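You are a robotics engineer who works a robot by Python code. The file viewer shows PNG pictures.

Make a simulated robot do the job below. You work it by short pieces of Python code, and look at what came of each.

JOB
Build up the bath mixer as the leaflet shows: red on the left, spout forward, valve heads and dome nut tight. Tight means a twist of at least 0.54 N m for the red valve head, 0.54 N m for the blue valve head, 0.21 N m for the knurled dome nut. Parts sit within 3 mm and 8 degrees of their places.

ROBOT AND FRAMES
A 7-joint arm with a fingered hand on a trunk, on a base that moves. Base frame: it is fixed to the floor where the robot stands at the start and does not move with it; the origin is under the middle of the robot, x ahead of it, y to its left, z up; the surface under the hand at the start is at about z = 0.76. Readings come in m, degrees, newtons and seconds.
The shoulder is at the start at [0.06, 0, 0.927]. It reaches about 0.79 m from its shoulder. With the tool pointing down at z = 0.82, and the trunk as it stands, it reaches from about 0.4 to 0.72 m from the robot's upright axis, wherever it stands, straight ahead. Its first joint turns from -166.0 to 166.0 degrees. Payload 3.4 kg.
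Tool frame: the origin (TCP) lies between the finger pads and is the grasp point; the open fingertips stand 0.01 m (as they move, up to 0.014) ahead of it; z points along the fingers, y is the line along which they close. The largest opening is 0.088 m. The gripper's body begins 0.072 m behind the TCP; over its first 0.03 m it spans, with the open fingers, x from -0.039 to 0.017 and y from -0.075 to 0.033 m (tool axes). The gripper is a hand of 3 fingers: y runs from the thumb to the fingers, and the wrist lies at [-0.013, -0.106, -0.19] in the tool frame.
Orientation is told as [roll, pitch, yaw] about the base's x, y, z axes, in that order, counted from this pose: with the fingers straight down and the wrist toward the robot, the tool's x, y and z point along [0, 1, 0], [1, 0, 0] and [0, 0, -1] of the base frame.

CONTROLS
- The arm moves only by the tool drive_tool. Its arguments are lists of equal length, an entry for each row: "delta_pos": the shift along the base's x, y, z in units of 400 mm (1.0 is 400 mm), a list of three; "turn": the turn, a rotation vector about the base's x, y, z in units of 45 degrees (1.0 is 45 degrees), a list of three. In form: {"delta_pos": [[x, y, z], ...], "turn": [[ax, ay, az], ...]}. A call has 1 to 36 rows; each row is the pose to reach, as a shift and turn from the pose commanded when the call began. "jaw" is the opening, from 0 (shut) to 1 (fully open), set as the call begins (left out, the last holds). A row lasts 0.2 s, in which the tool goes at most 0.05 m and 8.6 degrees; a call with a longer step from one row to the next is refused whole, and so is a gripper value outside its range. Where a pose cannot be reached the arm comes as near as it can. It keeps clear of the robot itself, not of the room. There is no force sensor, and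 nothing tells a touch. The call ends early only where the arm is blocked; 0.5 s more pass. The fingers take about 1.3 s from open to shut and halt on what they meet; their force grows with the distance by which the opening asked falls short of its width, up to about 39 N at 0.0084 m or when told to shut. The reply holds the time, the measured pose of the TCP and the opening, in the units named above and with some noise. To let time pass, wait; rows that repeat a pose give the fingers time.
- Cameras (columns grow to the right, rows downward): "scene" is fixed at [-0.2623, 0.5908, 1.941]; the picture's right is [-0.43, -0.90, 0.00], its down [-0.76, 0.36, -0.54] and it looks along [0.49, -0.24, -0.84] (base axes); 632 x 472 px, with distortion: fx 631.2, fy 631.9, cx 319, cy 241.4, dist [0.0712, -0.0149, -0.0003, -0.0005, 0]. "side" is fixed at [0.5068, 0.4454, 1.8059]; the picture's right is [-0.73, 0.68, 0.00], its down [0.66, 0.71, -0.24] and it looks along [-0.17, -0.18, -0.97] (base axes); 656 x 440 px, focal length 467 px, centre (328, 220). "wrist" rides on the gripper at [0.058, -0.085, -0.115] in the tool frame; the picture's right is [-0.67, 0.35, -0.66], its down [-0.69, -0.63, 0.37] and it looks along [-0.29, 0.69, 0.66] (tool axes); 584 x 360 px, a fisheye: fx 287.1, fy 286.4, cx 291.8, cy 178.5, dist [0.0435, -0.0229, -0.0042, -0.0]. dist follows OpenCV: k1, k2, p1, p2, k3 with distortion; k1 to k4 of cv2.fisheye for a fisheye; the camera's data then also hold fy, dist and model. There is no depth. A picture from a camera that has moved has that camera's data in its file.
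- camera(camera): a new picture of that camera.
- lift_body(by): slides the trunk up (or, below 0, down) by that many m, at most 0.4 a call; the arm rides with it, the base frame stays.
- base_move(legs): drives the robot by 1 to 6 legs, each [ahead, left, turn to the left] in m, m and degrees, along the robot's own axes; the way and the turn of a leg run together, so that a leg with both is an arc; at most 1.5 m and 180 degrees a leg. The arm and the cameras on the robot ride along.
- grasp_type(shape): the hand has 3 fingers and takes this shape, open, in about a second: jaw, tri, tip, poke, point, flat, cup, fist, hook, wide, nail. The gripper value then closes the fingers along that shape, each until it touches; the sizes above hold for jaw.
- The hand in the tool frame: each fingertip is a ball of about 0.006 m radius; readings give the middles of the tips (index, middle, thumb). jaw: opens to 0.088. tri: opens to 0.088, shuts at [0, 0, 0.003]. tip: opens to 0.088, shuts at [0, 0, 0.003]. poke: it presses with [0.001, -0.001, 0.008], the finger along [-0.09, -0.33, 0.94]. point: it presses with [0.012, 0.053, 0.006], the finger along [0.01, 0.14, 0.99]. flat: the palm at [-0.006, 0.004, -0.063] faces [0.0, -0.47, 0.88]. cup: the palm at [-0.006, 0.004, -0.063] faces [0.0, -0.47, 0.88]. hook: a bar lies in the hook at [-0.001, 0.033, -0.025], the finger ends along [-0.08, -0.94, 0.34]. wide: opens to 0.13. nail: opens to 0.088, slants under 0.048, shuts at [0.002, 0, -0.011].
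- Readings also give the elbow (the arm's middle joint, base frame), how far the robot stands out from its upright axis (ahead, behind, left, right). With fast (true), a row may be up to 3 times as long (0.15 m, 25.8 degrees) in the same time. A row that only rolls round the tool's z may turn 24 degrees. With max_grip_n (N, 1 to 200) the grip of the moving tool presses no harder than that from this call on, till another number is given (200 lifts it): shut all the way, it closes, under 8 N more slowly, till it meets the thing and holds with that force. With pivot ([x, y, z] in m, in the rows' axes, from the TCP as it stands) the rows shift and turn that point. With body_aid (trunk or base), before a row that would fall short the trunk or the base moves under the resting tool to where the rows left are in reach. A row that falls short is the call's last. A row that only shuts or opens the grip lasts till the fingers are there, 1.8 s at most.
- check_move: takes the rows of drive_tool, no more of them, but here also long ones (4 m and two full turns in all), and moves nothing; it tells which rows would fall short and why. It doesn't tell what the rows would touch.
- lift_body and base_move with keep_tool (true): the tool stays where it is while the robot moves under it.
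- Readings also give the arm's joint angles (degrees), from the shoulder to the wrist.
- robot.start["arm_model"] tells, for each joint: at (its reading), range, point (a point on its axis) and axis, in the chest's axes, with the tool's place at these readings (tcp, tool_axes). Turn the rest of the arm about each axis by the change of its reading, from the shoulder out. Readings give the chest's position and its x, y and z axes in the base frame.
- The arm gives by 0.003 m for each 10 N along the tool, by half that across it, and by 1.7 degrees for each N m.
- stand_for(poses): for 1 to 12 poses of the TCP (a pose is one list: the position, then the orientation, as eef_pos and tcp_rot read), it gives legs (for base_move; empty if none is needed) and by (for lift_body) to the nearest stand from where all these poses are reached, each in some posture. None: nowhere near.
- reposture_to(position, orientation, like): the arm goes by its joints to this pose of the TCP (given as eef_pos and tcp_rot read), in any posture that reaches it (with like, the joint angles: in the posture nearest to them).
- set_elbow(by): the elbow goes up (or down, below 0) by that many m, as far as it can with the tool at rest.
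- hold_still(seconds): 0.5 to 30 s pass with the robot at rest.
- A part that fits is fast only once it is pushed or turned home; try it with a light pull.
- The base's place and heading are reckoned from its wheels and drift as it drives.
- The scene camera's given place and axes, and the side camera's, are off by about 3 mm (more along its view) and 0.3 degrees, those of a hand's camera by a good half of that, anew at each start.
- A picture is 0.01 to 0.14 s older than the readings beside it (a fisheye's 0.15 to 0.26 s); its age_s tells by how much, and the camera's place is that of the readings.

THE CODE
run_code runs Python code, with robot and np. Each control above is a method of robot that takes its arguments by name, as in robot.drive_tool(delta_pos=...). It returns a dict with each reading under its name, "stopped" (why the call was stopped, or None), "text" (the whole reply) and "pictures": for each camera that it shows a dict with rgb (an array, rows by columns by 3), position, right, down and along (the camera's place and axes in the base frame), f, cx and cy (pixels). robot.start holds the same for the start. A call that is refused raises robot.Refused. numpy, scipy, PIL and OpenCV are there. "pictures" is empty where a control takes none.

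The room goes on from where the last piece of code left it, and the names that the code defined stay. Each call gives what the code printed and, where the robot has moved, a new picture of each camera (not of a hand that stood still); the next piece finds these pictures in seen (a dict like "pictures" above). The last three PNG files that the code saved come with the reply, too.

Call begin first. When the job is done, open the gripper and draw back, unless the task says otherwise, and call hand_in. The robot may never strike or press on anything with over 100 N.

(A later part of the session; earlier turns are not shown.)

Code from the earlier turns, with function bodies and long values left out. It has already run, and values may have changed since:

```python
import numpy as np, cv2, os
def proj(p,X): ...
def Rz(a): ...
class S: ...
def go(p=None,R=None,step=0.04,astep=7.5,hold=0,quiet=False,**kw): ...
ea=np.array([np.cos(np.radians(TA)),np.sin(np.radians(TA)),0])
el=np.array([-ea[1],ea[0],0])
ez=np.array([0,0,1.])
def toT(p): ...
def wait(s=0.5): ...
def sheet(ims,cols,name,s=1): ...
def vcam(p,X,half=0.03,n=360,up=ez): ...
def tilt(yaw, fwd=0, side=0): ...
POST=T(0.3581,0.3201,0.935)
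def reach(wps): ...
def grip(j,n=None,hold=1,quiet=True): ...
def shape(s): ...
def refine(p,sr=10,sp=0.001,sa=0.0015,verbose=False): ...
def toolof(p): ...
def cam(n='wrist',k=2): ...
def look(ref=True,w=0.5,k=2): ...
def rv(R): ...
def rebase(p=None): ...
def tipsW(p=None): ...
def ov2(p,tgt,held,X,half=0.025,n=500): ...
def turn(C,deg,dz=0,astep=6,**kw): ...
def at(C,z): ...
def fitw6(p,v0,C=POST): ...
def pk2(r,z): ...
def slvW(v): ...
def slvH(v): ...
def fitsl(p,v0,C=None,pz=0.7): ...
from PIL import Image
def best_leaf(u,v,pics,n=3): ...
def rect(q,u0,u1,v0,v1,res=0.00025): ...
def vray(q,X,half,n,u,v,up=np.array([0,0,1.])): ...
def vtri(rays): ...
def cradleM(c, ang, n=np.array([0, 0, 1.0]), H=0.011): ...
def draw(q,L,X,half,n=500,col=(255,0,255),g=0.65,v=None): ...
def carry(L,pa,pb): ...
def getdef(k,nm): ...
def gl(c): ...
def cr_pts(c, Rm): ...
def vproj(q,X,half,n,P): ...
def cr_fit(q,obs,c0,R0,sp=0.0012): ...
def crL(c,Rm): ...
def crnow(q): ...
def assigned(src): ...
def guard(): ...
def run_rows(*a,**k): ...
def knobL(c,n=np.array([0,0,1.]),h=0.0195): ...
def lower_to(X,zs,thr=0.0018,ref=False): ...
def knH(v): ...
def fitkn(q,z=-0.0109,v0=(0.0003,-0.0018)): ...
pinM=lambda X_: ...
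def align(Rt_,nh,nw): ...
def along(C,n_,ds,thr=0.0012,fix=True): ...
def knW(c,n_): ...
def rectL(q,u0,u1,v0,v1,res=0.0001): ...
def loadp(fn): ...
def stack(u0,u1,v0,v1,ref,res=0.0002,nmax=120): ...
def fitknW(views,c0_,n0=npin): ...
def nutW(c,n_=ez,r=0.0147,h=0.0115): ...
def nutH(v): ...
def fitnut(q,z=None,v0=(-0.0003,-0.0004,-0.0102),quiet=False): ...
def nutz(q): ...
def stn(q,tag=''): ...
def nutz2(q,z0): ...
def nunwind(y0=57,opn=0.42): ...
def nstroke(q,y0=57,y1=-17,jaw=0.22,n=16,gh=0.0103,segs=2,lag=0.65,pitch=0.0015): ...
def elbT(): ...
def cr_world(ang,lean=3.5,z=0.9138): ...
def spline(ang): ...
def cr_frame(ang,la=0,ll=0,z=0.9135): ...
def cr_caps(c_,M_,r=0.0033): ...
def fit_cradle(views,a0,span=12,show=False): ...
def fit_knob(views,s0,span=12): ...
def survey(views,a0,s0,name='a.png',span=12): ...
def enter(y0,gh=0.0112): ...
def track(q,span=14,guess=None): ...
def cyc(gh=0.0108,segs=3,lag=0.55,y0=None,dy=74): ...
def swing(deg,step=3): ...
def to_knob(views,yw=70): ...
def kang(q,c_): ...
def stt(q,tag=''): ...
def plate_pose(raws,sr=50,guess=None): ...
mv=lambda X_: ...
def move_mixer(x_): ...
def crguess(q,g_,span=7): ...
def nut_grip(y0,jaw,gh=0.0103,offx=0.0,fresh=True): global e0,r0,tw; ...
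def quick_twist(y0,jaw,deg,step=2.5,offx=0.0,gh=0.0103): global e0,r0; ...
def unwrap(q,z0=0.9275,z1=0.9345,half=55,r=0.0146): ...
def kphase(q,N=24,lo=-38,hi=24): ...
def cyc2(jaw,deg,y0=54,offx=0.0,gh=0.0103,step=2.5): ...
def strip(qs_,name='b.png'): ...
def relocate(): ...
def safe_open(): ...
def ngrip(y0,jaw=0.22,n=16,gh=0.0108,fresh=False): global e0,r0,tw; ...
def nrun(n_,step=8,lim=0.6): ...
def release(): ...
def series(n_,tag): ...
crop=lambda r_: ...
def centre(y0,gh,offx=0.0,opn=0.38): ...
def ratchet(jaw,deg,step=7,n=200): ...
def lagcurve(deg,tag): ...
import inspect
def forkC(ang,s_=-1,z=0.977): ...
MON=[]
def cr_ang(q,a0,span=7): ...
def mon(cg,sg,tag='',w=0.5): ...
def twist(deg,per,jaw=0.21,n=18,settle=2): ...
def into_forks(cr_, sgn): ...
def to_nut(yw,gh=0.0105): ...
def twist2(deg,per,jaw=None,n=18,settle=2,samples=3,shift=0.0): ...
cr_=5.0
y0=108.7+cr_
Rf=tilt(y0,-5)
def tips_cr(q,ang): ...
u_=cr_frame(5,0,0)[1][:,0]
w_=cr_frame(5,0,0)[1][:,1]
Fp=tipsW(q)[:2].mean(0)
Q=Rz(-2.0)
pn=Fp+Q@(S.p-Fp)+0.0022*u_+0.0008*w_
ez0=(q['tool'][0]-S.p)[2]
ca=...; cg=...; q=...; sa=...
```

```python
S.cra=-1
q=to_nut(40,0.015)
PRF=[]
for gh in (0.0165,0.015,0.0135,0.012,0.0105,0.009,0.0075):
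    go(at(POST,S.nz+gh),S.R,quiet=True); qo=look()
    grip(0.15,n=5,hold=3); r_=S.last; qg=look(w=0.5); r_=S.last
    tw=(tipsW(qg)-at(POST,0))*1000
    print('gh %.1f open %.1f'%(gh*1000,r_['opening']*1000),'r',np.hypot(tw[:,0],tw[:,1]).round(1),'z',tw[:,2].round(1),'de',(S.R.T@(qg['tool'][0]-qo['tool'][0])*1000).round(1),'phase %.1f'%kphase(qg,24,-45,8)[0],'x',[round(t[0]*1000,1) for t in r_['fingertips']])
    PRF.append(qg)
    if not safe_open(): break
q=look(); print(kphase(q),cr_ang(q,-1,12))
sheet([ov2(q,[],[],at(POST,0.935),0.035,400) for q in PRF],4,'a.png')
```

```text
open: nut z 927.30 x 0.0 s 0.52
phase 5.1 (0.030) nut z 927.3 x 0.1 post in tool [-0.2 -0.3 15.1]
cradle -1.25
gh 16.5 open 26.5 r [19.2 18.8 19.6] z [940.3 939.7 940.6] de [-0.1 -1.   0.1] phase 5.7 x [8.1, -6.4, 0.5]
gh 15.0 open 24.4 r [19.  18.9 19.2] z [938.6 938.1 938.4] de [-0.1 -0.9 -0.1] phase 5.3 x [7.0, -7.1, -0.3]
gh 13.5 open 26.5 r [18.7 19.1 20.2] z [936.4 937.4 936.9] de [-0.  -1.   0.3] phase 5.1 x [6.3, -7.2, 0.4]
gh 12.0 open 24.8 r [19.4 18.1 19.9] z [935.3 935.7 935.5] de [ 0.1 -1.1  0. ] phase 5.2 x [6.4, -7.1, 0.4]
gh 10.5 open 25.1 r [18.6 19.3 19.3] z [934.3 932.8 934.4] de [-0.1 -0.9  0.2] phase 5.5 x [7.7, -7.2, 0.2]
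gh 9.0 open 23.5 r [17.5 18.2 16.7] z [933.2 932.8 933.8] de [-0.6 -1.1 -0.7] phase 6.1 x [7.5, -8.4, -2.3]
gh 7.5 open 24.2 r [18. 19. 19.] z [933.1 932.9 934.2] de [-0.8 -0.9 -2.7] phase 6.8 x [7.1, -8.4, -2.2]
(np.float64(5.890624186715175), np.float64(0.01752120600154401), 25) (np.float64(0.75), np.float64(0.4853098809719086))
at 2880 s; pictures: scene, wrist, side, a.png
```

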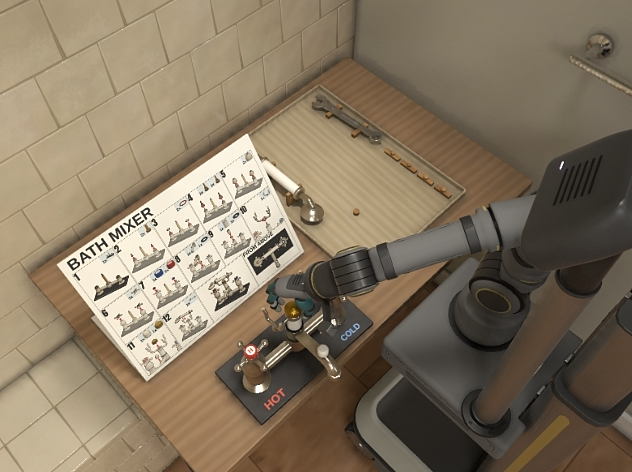

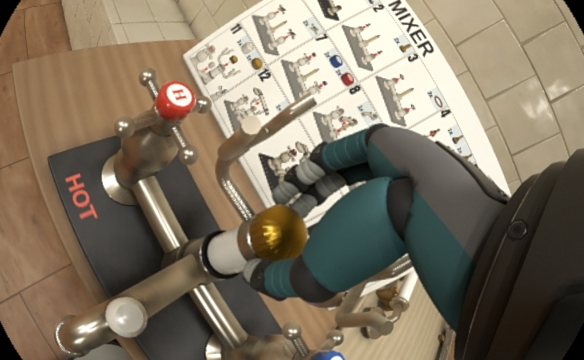

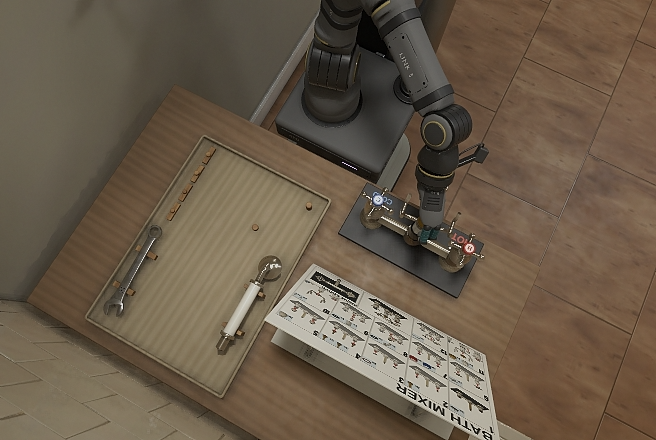

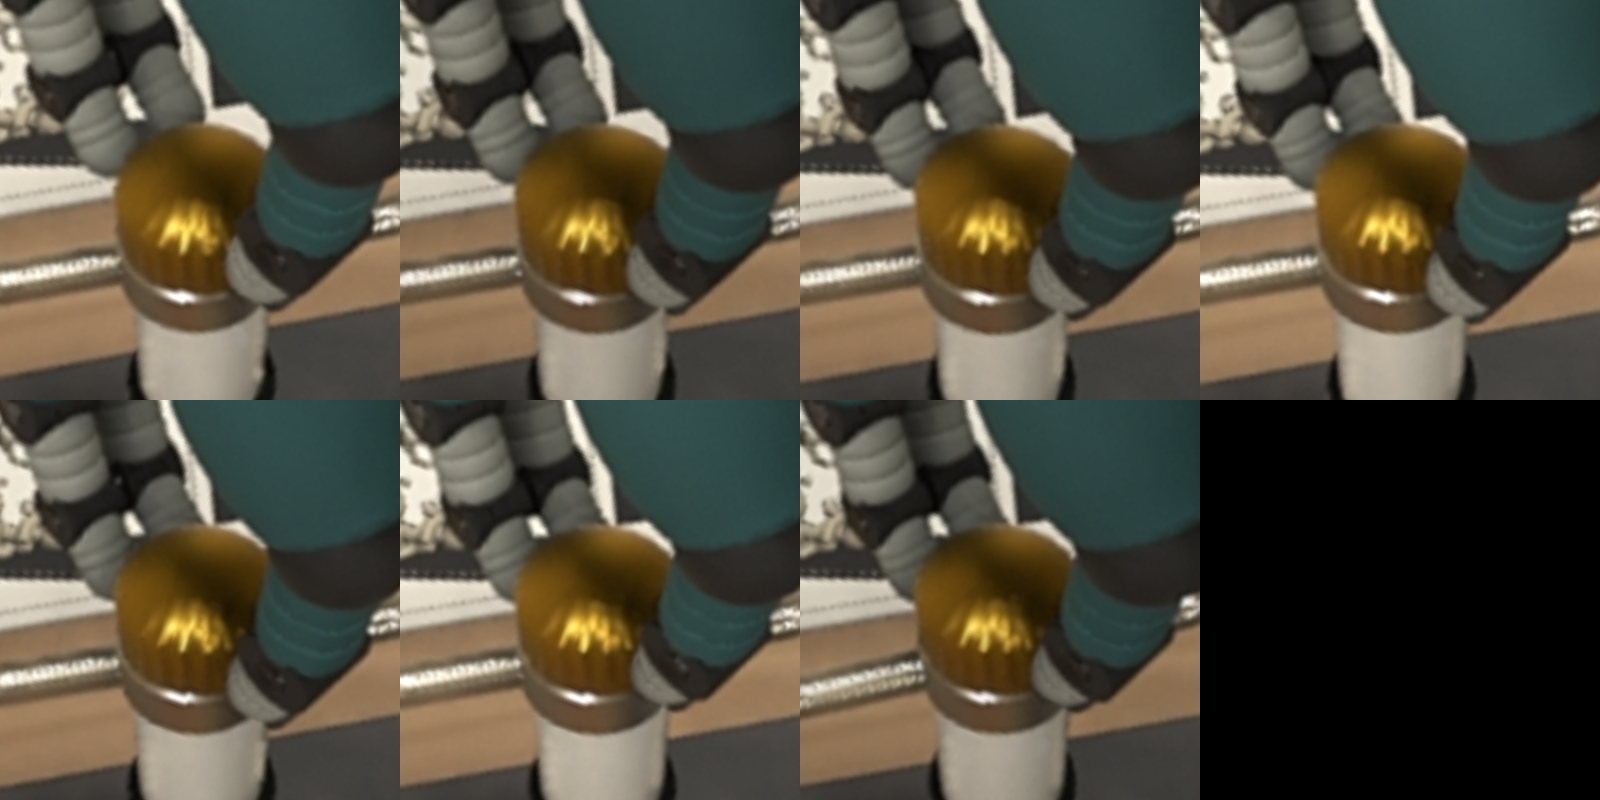

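```python
def slide_test(n,gh,dz,jaw=0.15):
    go(at(POST,S.nz+gh),S.R,quiet=True); qo=look()
    grip(jaw,n=n,hold=3); qg=look(w=0.3); tw=(tipsW(qg)-at(POST,0))*1000; e0=qg['tool'][0]-S.p
    print('open %.1f'%(S.last['opening']*1000),'r',np.hypot(tw[:,0],tw[:,1]).round(1),'z',tw[:,2].round(1),'de',((qg['tool'][0]-qo['tool'][0])*1000).round(1))
    t0=S.last['time_s']; go(S.p+ez*dz,S.R,step=0.02,quiet=True); rec=[]
    for k_ in range(4):
        rec.append((S.last['time_s']-t0,cam(k=1),S.last['fingertips']))
        if S.last['fingertips'][2][1]>-0.014: break
        if k_<3: run_rows([(S.p,S.R)]*(1 if k_<2 else 4),True)
    ok=safe_open(); wait(0.5); rec.append((S.last['time_s']-t0,cam(k=2),S.last['fingertips']))
    for t_,q,ft in rec:
        q=refine(q); q['tool']=toolof(q); tw=(q['tool'][0]+np.array(ft)@q['tool'][1].T-at(POST,0))*1000
        print(' t %.1f'%t_,'e_up %.2f'%((q['tool'][0]-S.p)[2]*1000),'r',np.hypot(tw[:,0],tw[:,1]).round(1),'z',tw[:,2].round(1),'phase %.1f'%kphase(q,24,-45,8)[0])
    return ok
slide_test(10,0.0165,-0.006)
```

```text
Traceback (most recent call last):
  File "code344", line 15, in <module>
    slide_test(10,0.0165,-0.006)
    ~~~~~~~~~~^^^^^^^^^^^^^^^^^^
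  File "code344", line 3, in slide_test
    grip(jaw,n=n,hold=3); qg=look(w=0.3); tw=(tipsW(qg)-at(POST,0))*1000; e0=qg['tool'][0]-S.p
                             ~~~~^^^^^^^
  File "code20", line 14, in look
    wait(w); p=cam(k=k)
    ~~~~^^^
  File "code8", line 12, in wait
    S.last=robot.hold_still(seconds=s); return S.last
           ~~~~~~~~~~~~~~~~^^^^^^^^^^^
Refused: 0.3 is not a number from 0.5 to 30
at 2883 s; pictures: scene, wrist, side
```

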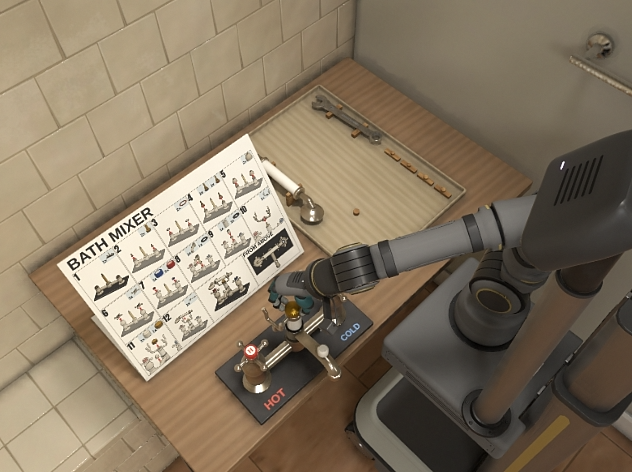

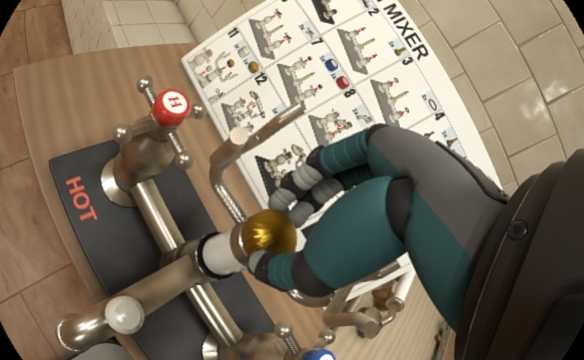

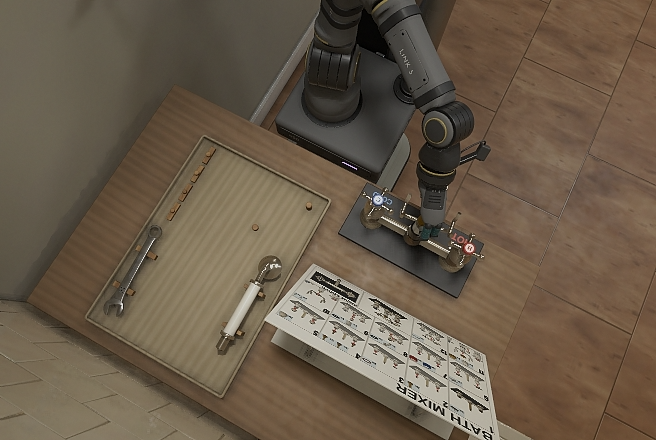

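```python
print(S.last['fingertips']); safe_open()
exec(inspect.getsource(slide_test).replace('w=0.3','w=0.5'))
slide_test(10,0.0165,-0.006)
```

```text
[[0.0071, 0.0169, 0.0015], [-0.0072, 0.0165, 0.0019], [-0.0008, -0.0205, 0.0023]]
open 23.5 r [17.9 18.8 20.8] z [939.2 940.7 938.8] de [-1.1 -0.6 -0.2]
 t 0.5 e_up 5.05 r [17.9 18.7 19.5] z [939.  940.5 939.6] phase 6.1
 t 0.8 e_up 3.87 r [18.1 18.9 19.4] z [937.8 939.3 938.4] phase 6.2
 t 1.1 e_up 3.72 r [18.1 18.9 19.3] z [937.7 939.2 938.2] phase 6.2
 t 2.0 e_up 3.72 r [18.2 18.8 19.3] z [937.7 937.9 938.3] phase 6.3
 t 3.9 e_up -0.49 r [26.7 26.6 23.6] z [933.1 933.1 933.6] phase 6.7
at 2891 s; pictures: scene, wrist, side
```

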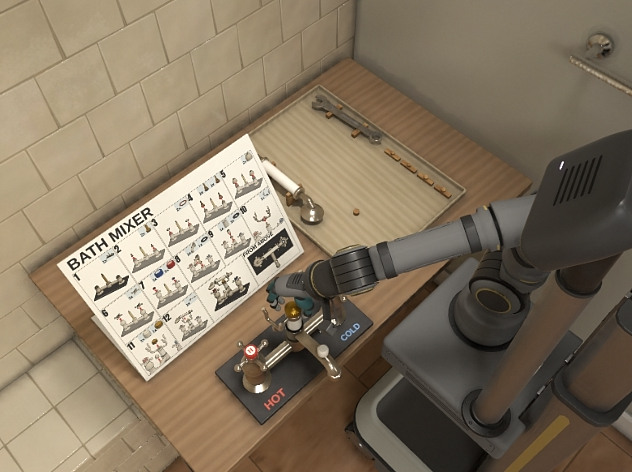

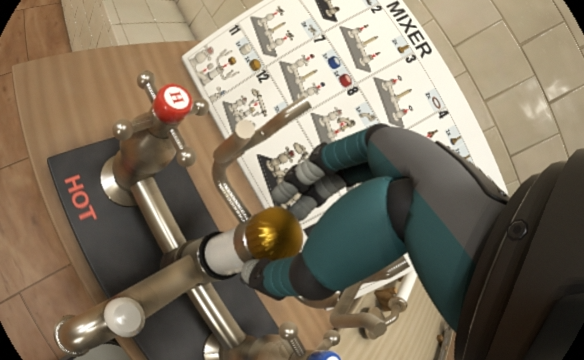

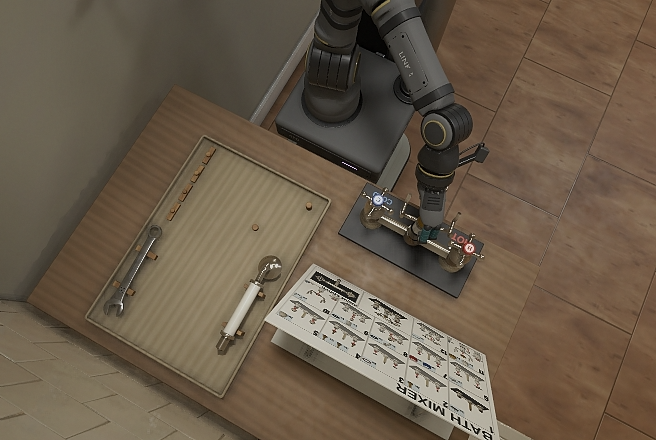

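```python
def twist3(deg,n,jaw=0.15,per=8,hold=3):
    grip(jaw,n=n,hold=hold); ft0=np.array(S.last['fingertips'])*1000; op0=S.last['opening']
    if ft0[2,1]>-15: print('thumb',ft0); safe_open(); return None
    n_=int(np.ceil(abs(deg)/per)); c_=S.p.copy(); R_=S.R.copy()
    run_rows([(c_,Rz(-deg*i_/n_)@R_) for i_ in range(1,n_+1)]+[(c_,Rz(-deg)@R_)],True)
    ft1=np.array(S.last['fingertips'])*1000
    if abs(ft1[2,0])<5.5 and ft1[2,1]<-15: run_rows([(S.p,S.R)],True)
    qa_=cam(k=2); ft2=np.array(S.last['fingertips'])*1000; op=S.last['opening']
    ok=safe_open()
    if not ok: return None
    qb_=look(k=2); qa_=refine(qa_); qa_['tool']=toolof(qa_)
    lg=rv(qa_['tool'][1]@qb_['tool'][1].T); tw=(qa_['tool'][0]+ft2/1000@qa_['tool'][1].T-at(POST,0))*1000
    print('n %d deg %.0f: twist %.2f N m'%(n,deg,lg[2]/1.7),'lag',lg.round(2),'mm',(qb_['tool'][1].T@(qa_['tool'][0]-qb_['tool'][0])*1000).round(1),'phase loaded %.1f free %.1f'%(kphase(qa_,24,-45,8)[0],kphase(qb_)[0]))
    print('    open %.1f->%.1f'%(op0*1000,op*1000),'x',ft0[:,0].round(1),ft1[:,0].round(1),ft2[:,0].round(1),'r',np.hypot(tw[:,0],tw[:,1]).round(1),'z',tw[:,2].round(1))
    return qa_,qb_
for n in (14,20):
    q=centre(45,0.0135,opn=0.42)
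    o=twist3(10,n)
    if not o: break
if o: q=centre(45,0.0135,opn=0.42); print(cr_ang(q,0,8),fit_knob([q],-3,5)[0])
```

```text
phase 6.5 (0.016) nut z 927.6 x 0.1 post in tool [ 0.1  0.6 13.4]
n 14 deg 10: twist 0.11 N m lag [0.03 0.02 0.19] mm [0.9 0.6 0.5] phase loaded 6.2 free 6.0
    open 21.7->22.1 x [ 8.2 -7.9 -0.4] [ 8.2 -7.4 -2.7] [ 8.2 -7.4 -2.7] r [16.7 18.4 19. ] z [935.7 936.5 937.1]
phase 6.0 (0.016) nut z 927.4 x 0.1 post in tool [-0.3  0.1 13.6]
n 20 deg 10: twist 0.09 N m lag [-0.01  0.04  0.15] mm [ 0.3 -0.6  0.5] phase loaded 6.2 free 5.5
    open 22.1->20.6 x [ 7.4 -7.4  0.1] [ 7.3 -7.8 -4.4] [ 8.2 -8.1 -3.2] r [17.5 17.4 18.4] z [937.5 936.6 936.9]
phase 5.7 (0.019) nut z 927.4 x 0.1 post in tool [ 0.2  0.3 13.3]
spout ang -2.9 r 79.5 knob z 883.1 score 0.90
(np.float64(3.25), np.float64(0.5136481523513794)) -2.9118902670448663
at 2907 s; pictures: scene, wrist, side
```

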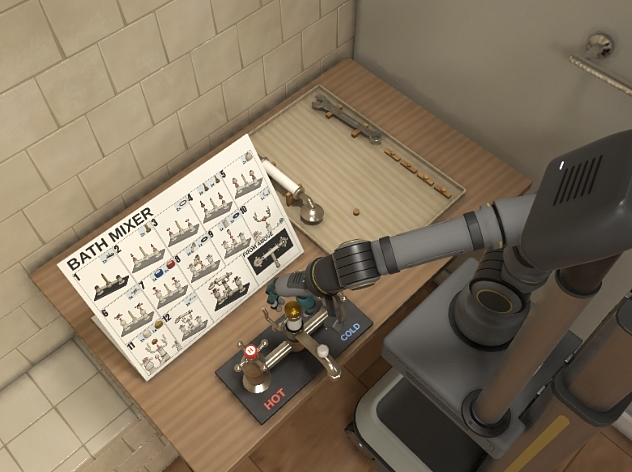

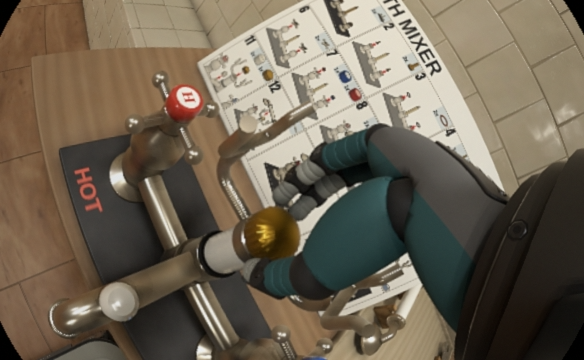

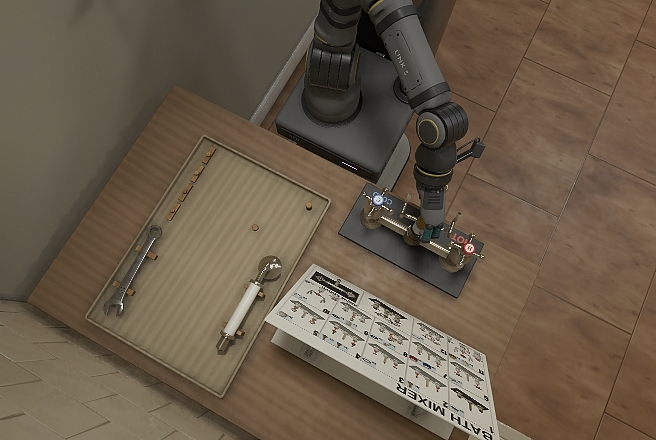

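```python
for n,off,dg in ((20,0.002,4),(28,0.002,4)):
    q=centre(40,0.0135,offx=off,opn=0.42)
    o=twist3(dg,n,jaw=0.18,hold=2)
    if not o: break
if o: q=centre(45,0.0135,opn=0.42); print(cr_ang(q,2,8),fit_knob([q],-3,5)[0])
```

```text
phase 5.8 (0.019) nut z 927.5 x -0.1 post in tool [-2.3 -0.2 13.9]
n 20 deg 4: twist 0.00 N m lag [ 0.07 -0.03  0.  ] mm [ 0.5 -0.3  0.2] phase loaded 6.5 free 5.5
    open 21.7->21.6 x [ 6.9 -7.1  0.9] [ 6.9 -7.6 -1.1] [ 6.9 -7.6 -1.1] r [16.9 18.3 18. ] z [936.5 936.9 937.6]
phase 5.6 (0.030) nut z 927.2 x 0.0 post in tool [-1.7 -0.1 13.8]
n 28 deg 4: twist 0.03 N m lag [0.01 0.04 0.05] mm [ 0.8 -0.4  0.3] phase loaded 6.3 free 6.0
    open 23.4->20.5 x [ 7.1 -7.4 -0.1] [ 7.5 -7.9 -1.5] [ 6.9 -7.6  0. ] r [16.3 17.9 19.6] z [936.8 937.4 937.9]
phase 6.0 (0.022) nut z 927.4 x 0.1 post in tool [-0.1  0.4 13.7]
spout ang -2.9 r 79.6 knob z 883.1 score 0.89
(np.float64(3.25), np.float64(0.5133808493614197)) -2.9054392259087605
at 2926 s; pictures: scene, wrist, side
```

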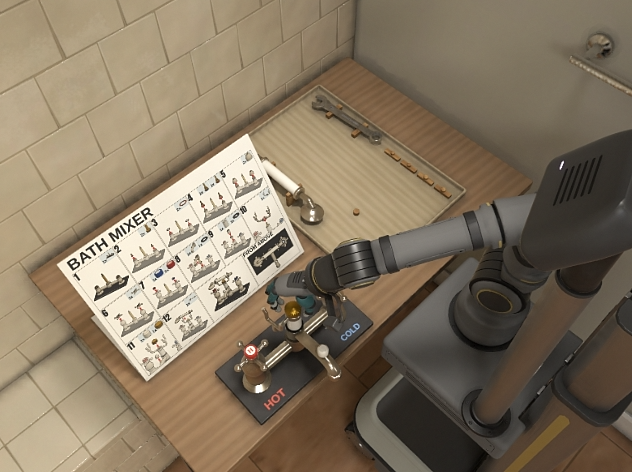

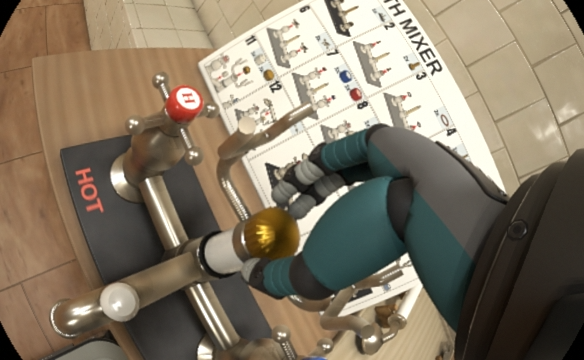

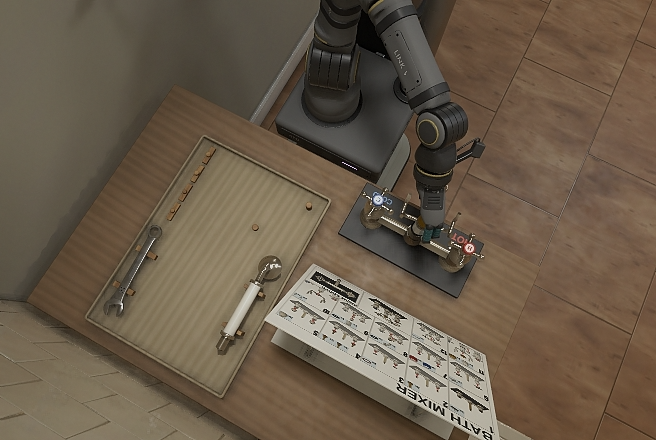

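```python
go(at(S.p,1.03),S.R,step=0.02,quiet=True)
shape('tip'); print(S.last['fingertips'],S.last['opening'])
ps=[look()]
for j in (0.42,0.28):
    grip(j,n=200,hold=2); print(j,S.last['fingertips'],S.last['opening']); ps.append(look())
for b in (45,55,65):
    for yw in (108.7,95):
        Rs_=tilt(yw,0,-b); P0_=at(POST,0.938)
        r_=reach([(P0_-0.09*Rs_[:,2]+0.02*ez,Rs_),(P0_,Rs_)])
        print(b,yw,r_[0],'' if r_[0] else r_[1][:400])
sheet([Image.fromarray(q['rgb']) if False else ov2(q,[],[],q['tool'][0]-0.02*q['tool'][1][:,2],0.06,500) for q in ps],3,'a.png')
```

```text
[[0.0012, 0.0485, 0.0019], [-0.007, -0.0031, -0.0368], [-0.0009, -0.0498, 0.0014]] 0.0771
0.42 [[-0.0005, 0.0242, 0.0027], [-0.0083, -0.0025, -0.0388], [0.0001, -0.0261, 0.0028]] 0.0377
0.28 [[0.0001, 0.018, 0.0041], [-0.0076, -0.0028, -0.0401], [0.0, -0.0184, 0.0025]] 0.0213
45 108.7 True 
45 95 True 
55 108.7 True 
55 95 True 
65 108.7 True 
65 95 True
at 2935 s; pictures: scene, wrist, side, a.png
```

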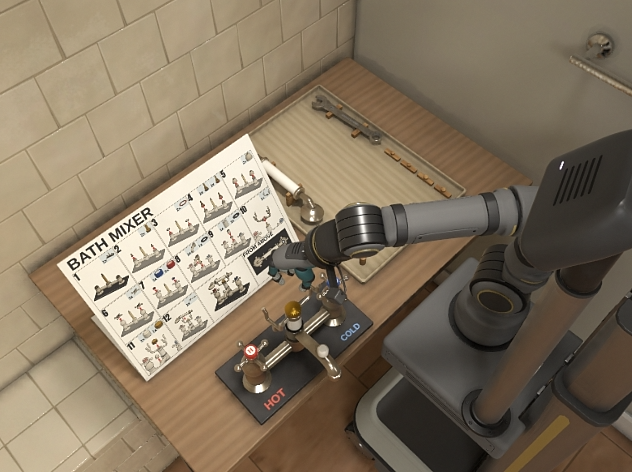

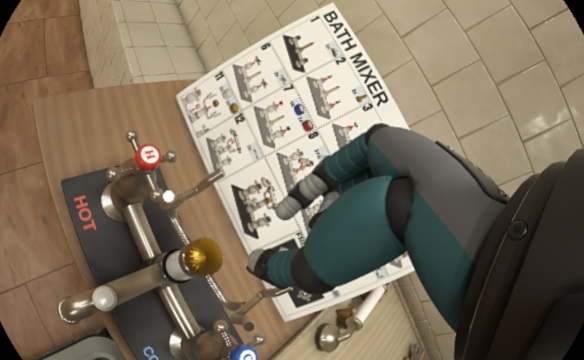

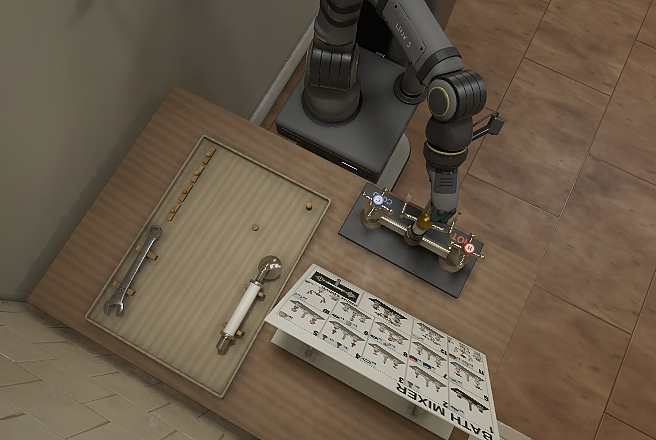

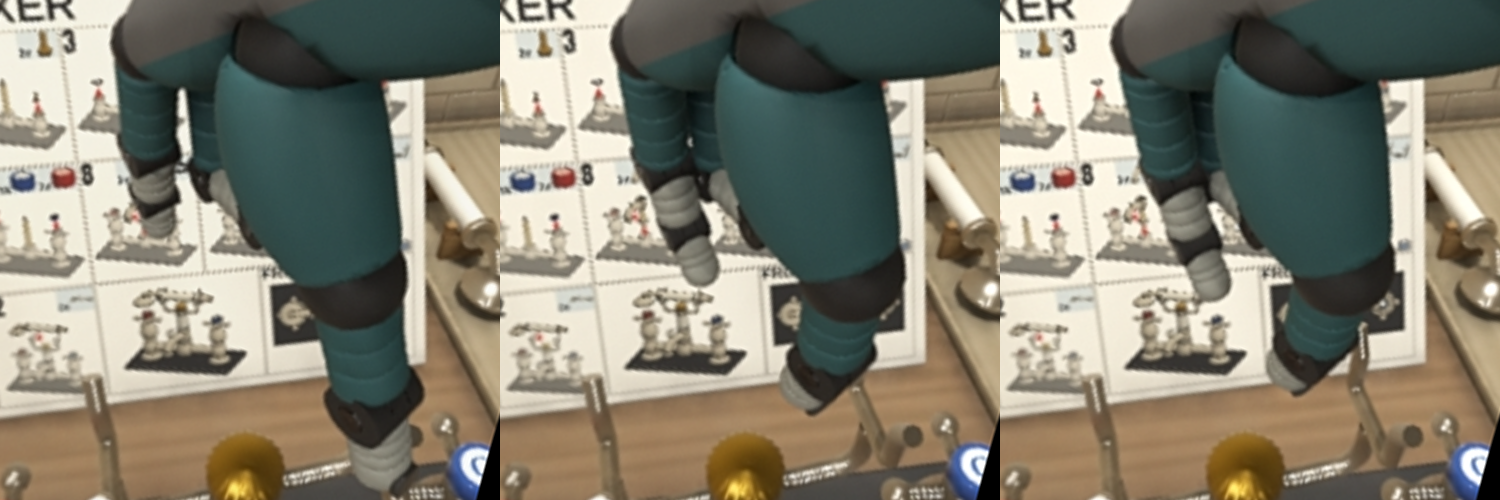

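```python
grip(0.42)
Rs_=tilt(104,0,-65); P0_=at(POST,0.9385)-0.003*Rs_[:,2]
pre=P0_-0.05*Rs_[:,2]+0.01*ez
wps=[(at(POST,1.04),tilt(104)),(at(POST,1.04)-0.02*ea,tilt(104,0,-35)),(at(pre,1.03),Rs_),(pre,Rs_),(P0_,Rs_),(P0_,Rz(-12)@Rs_)]
r_=reach(wps); print(r_)
if r_[0]:
    for w_ in wps[:3]:
        go(*w_,quiet=True,astep=6); print(S.last['joint angles'],toT(S.G@np.array(S.last['elbow'])+S.g))
    q=look(); print(q['nlm'],q['rms'],((q['tool'][0]-S.p)*1000).round(1),rv(q['tool'][1]@S.R.T).round(2))
```

```text
(True, 'every row is in reach\nfingertips at the last pose, as now bent (base frame): [[0.218, 0.438, 0.938], [0.182, 0.409, 0.963], [0.219, 0.389, 0.939]]')
[-32.7, -7.1, 9.6, 96.2, 28.5, 64.8, -49.3] [0.1199 0.0052 1.1921]
[-31.1, -26.2, 25.3, 115.2, 4.3, 39.9, -40.4] [ 0.0377 -0.0325  1.1786]
[-37.4, -33.9, 39.3, 130.9, -51.5, 31.3, 7.3] [ 0.0109 -0.0599  1.1586]
140 0.05211037782657968 [-2.3 -1.7 -0.5] [ 0.06 -0.35 -0.07]
at 2943 s; pictures: scene, wrist, side
```

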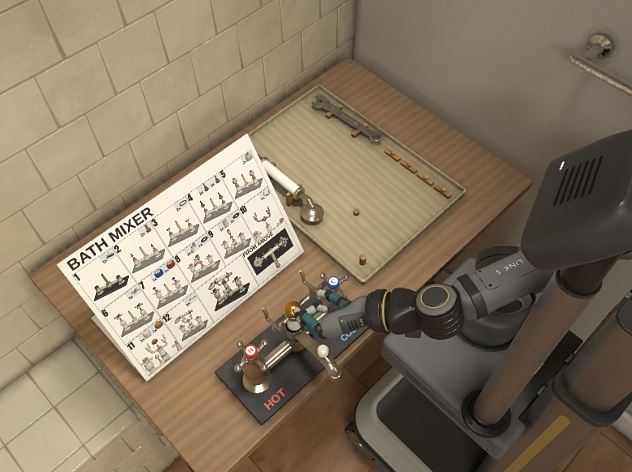

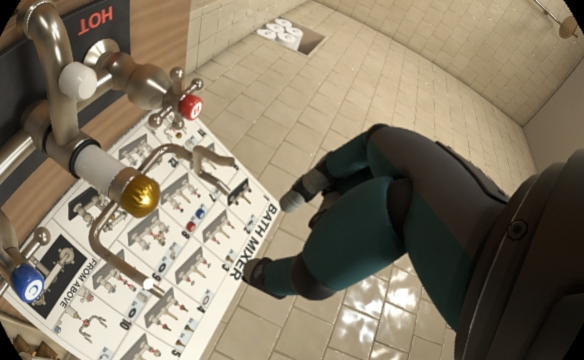

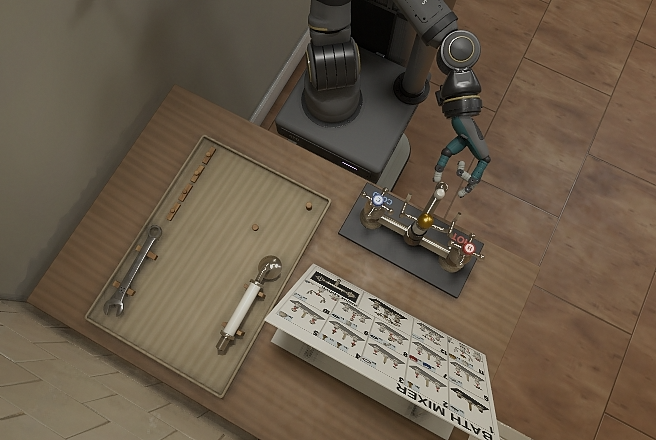

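```python
rebase(q)
go(pre,Rs_,step=0.02,quiet=True); qa=look(); rebase(qa); print(S.last['joint angles'],qa['nlm'])
go(P0_-0.02*Rs_[:,2]+0.002*ez,Rs_,step=0.012,quiet=True); qb=look()
print(((qb['tool'][0]-S.p)*1000).round(1),rv(qb['tool'][1]@S.R.T).round(2),S.last['joint angles'])
for q in (qa,qb): print(np.round(kphase(q),3),cr_ang(q,3,8),np.round(nutz2(q,0.927),4))
sheet([ov2(q,cr_caps(*cr_frame(3.2,-0.1,0.9)),[],at(POST,0.94),0.075,700) for q in (qa,qb)],2,'a.png')
```

```text
[-33.0, -31.1, 46.8, 138.7, -67.9, 27.7, 29.6] 67
[0.4 1.4 1.3] [ 0.22  0.11 -0.01] [-24.7, -28.9, 50.2, 140.8, -83.2, 23.0, 43.8]
[ 2.716  0.041 18.   ] (np.float64(9.5), np.float64(0.5365884065628053)) [0.926  0.0002 0.4975]
[ 2.434  0.054 18.   ] (np.float64(8.75), np.float64(0.4570128500461579)) [0.9262 0.0002 0.5293]
at 2946 s; pictures: scene, wrist, side, a.png
```

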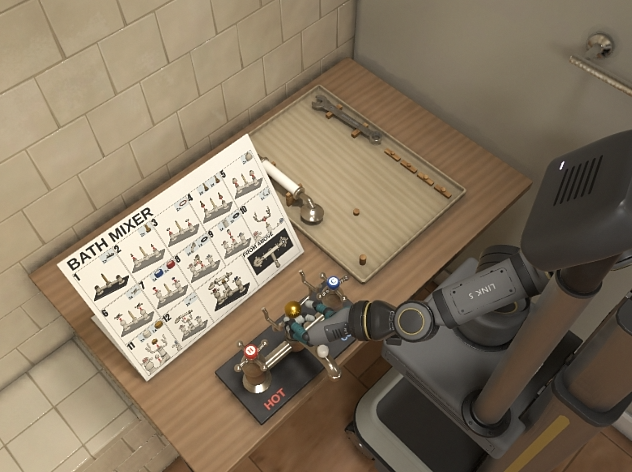

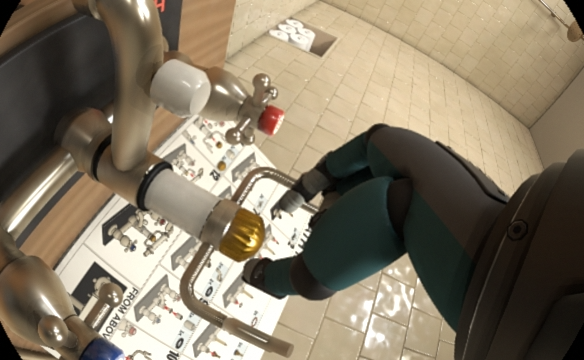

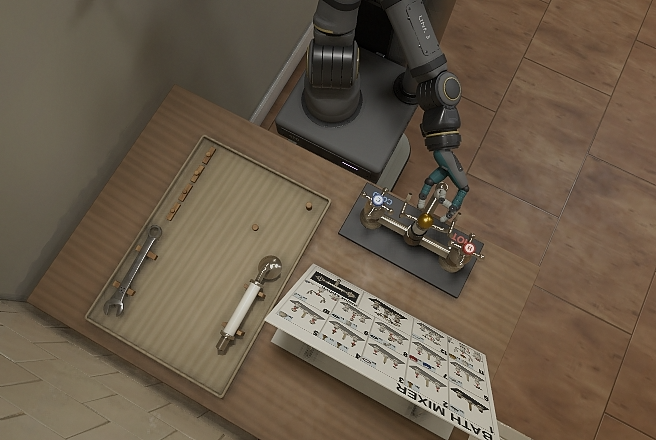

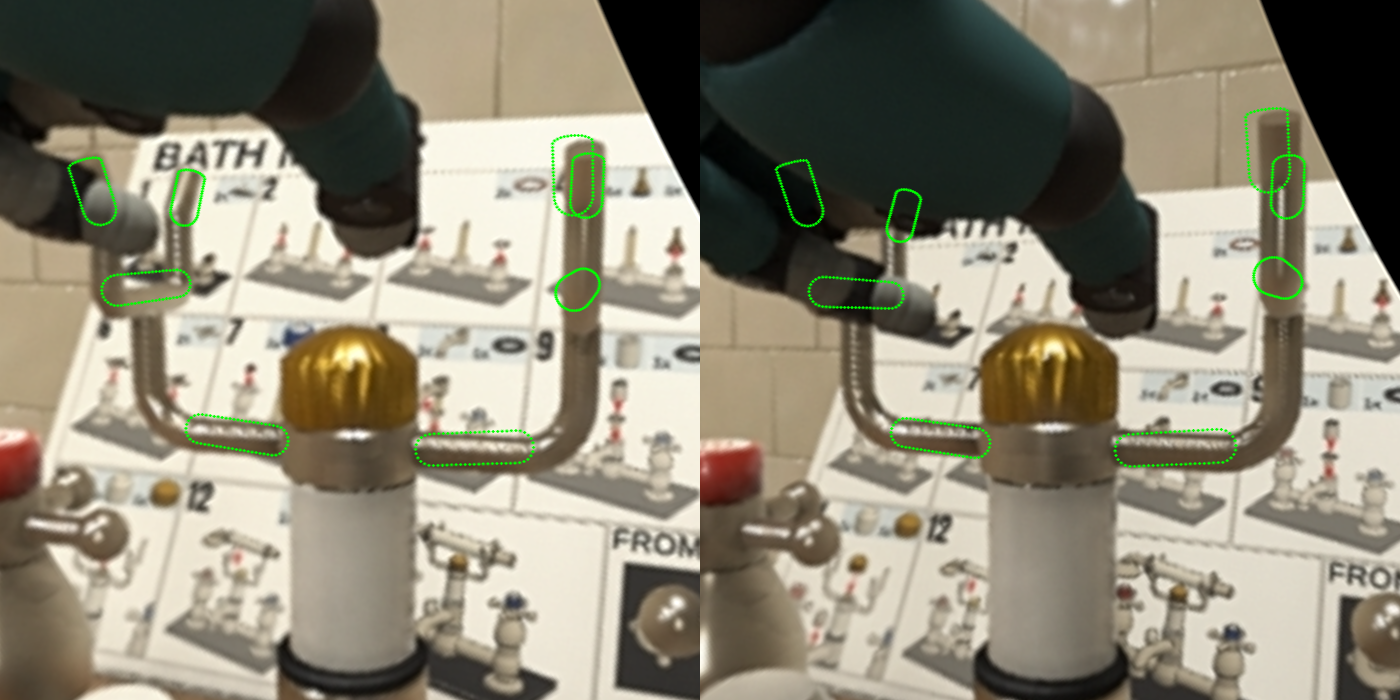

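```python
def side_place(yw,zt=0.9372,dep=0.0,b=-65):
    Rs=tilt(yw,0,b); fw=np.array([Rs[0,2],Rs[1,2],0]); fw/=np.linalg.norm(fw)
    P=at(POST,zt)-0.003*Rs[:,2]+dep*fw-0.0003*Rs[:,1]*-1
    go(P,Rs,step=0.01,quiet=True); q=look()
    for _ in range(2):
        err=P-q['tool'][0]
        if np.abs(err).max()<0.0006: break
        go(S.p+err*0.8,S.R,quiet=True); q=look()
    return q
def tips_side(q,ft=None):
    ft=np.array(S.last['fingertips'] if ft is None else ft)[[0,2]]; R_=q['tool'][1]; fw=np.array([R_[0,2],R_[1,2],0]); fw/=np.linalg.norm(fw)
    t_=q['tool'][0]+ft@R_.T-at(POST,0); return (np.c_[t_@fw,t_@np.cross(ez,fw),t_[:,2]]*1000).round(1).tolist()
rebase(qb)
q=side_place(104); print(tips_side(q),S.last['joint angles'],q['nlm'],((q['tool'][0]-S.p)*1000).round(1))
sd=cam('side',k=2)
sheet([ov2(q,[],[],at(POST,0.94),0.075,700),vcam(sd,at(POST,0.94),0.10,700)['rgb'] if False else ov2(q,[],[],at(POST,0.937),0.03,700)],2,'a.png')
x_,y_=np.array(proj(sd,at(POST,0.94)[None]))[0]
Image.fromarray(sd['rgb']).crop((int(x_)-60,int(y_)-80,int(x_)+60,int(y_)+40)).resize((720,720),Image.BICUBIC).save('b.png')
```

```text
[[0.5, 24.5, 936.8], [0.4, -24.7, 937.2]] [-19.9, -26.5, 51.8, 141.7, -94.3, 21.4, 53.3] 56 [-0.6  0.3 -1. ]
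at 2949 s; pictures: scene, wrist, side, a.png, b.png
```

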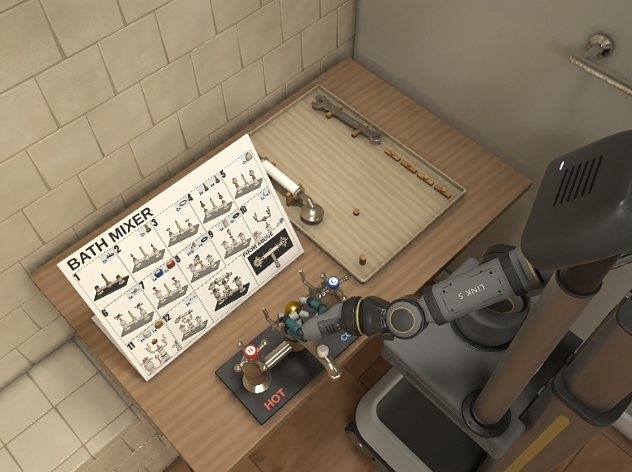

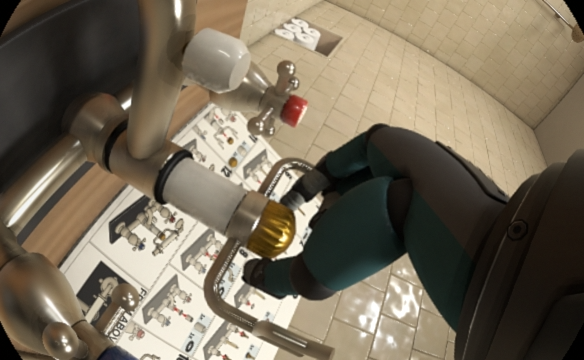

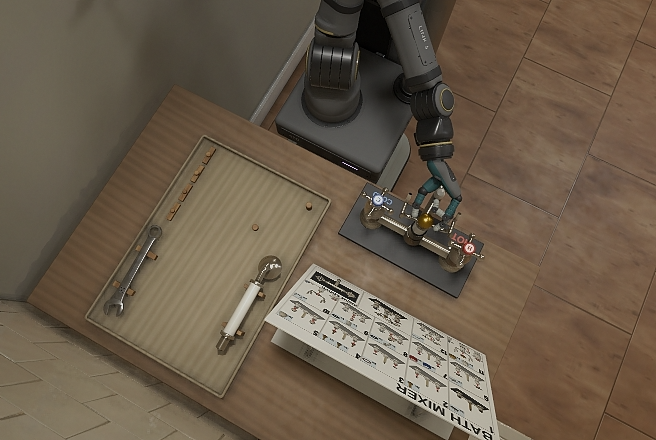

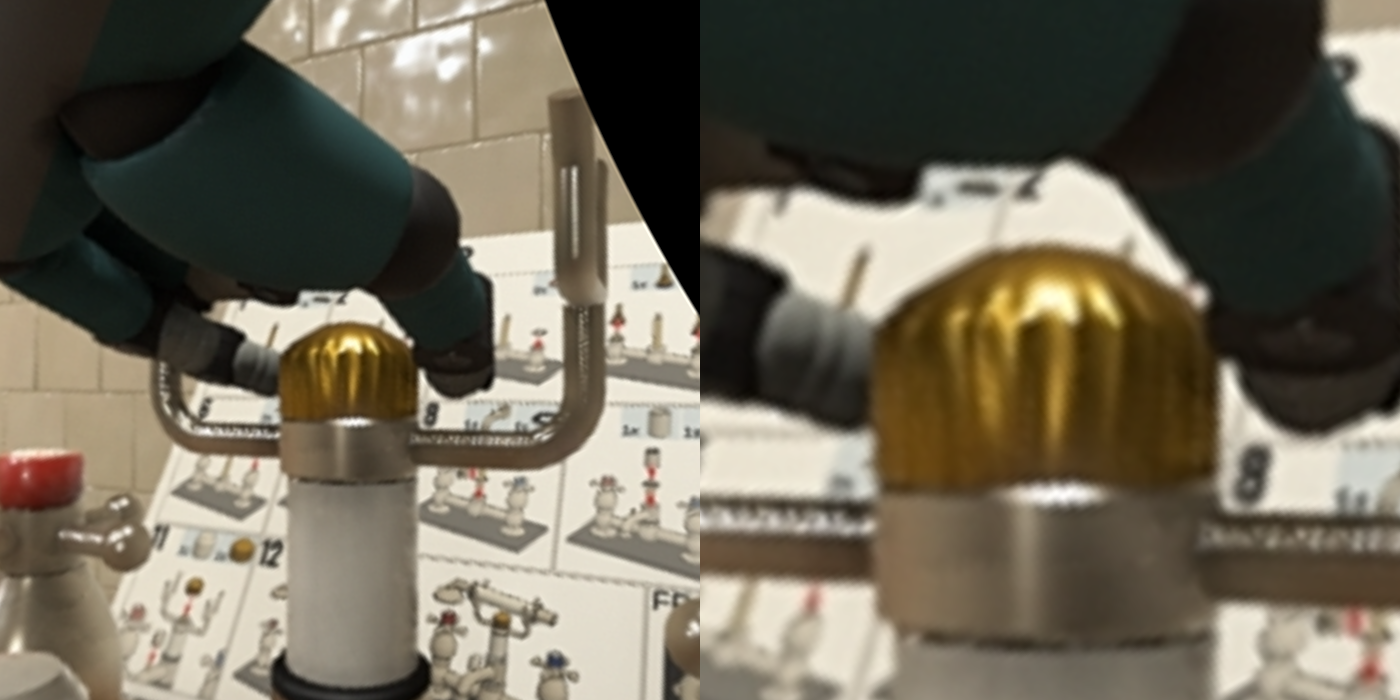

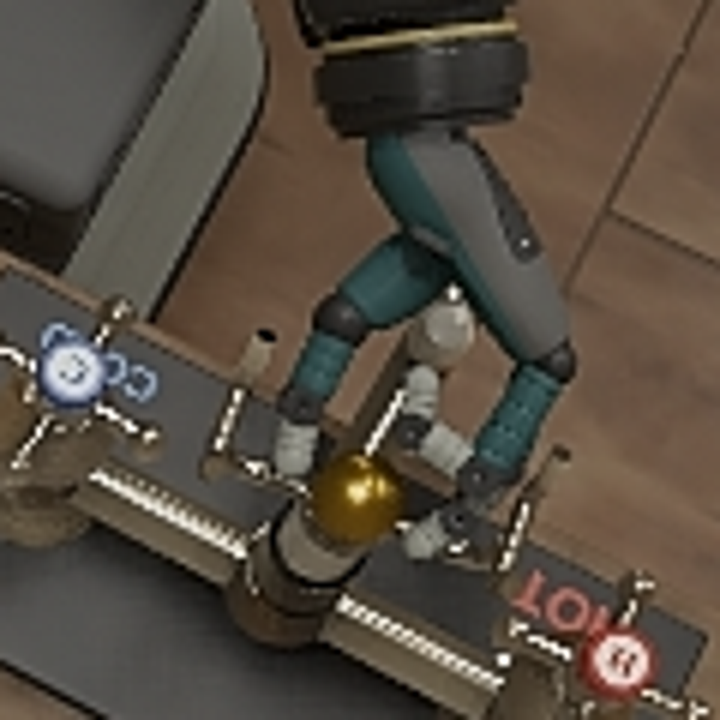

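```python
def stwist(deg,n,jaw=0.15,per=3,hold=2,show=True):
    q0_=S.pic
    grip(jaw,n=n,hold=hold); ft0=np.array(S.last['fingertips']); op0=S.last['opening']; q1_=cam(k=1)
    if op0<0.016:
        print('slipped off at once',op0,ft0); grip(0.42,hold=2); return None
    n_=int(np.ceil(abs(deg)/per)); c_=at(POST,0); rows=[(c_+Rz(-deg*i_/n_)@(S.p-c_),Rz(-deg*i_/n_)@S.R) for i_ in range(1,n_+1)]
    run_rows(rows+rows[-1:],True); op1=S.last['opening']
    if op1>0.016: run_rows([(S.p,S.R)],True)
    qa_=cam(k=2); ft2=np.array(S.last['fingertips']); op=S.last['opening']
    grip(0.42,hold=2); qb_=look(k=2)
    for x_ in (0,1):
        z_=refine([q1_,qa_][x_]); z_['tool']=toolof(z_)
        if x_: qa_=z_
        else: q1_=z_
    lg=rv(qa_['tool'][1]@qb_['tool'][1].T); l0=rv(q1_['tool'][1]@q0_['tool'][1].T); d_=(qa_['tool'][0]-qb_['tool'][0])*1000
    print('n %d deg %.0f: twist %.2f N m (on gripping %.2f)'%(n,deg,lg[2]/1.7,l0[2]/1.7),'lag',lg.round(2),'give a,l,z',np.round([d_@ea,d_@el,d_[2]],1),'open %.1f %.1f %.1f'%(op0*1000,op1*1000,op*1000),'lm',qa_['nlm'])
    print('    tips gripped',tips_side(q1_,ft0),'twisted',tips_side(qa_,ft2),'tool',(ft2[[0,2]]*1000).round(1).tolist())
    print('    phase',[np.round(kphase(x_)[0],1) for x_ in (q0_,q1_,qa_,qb_)],'cradle',[cr_ang(x_,S.cra,10)[0] for x_ in (q0_,qb_)])
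    if show: sheet([ov2(x_,[],[],at(POST,0.935),0.04,450) for x_ in (q0_,q1_,qa_,qb_)],4,'a.png')
    return q0_,q1_,qa_,qb_
S.cra=3
o=stwist(6,12)
```

```text
n 12 deg 6: twist 0.06 N m (on gripping -0.05) lag [-0.06 -0.01  0.1 ] give a,l,z [ 0.5  0.6 -0.8] open 24.2 22.7 22.7 lm 57
    tips gripped [[1.1, 17.6, 937.4], [0.3, -19.0, 938.0]] twisted [[0.8, 17.5, 937.4], [0.6, -17.4, 937.3]] tool [[-0.2, 17.0, 2.8], [0.1, -17.9, 2.7]]
    phase [np.float64(2.8), np.float64(3.1), np.float64(2.2), np.float64(1.9)] cradle [np.float64(8.0), np.float64(10.25)]
at 2953 s; pictures: scene, wrist, side, a.png
```

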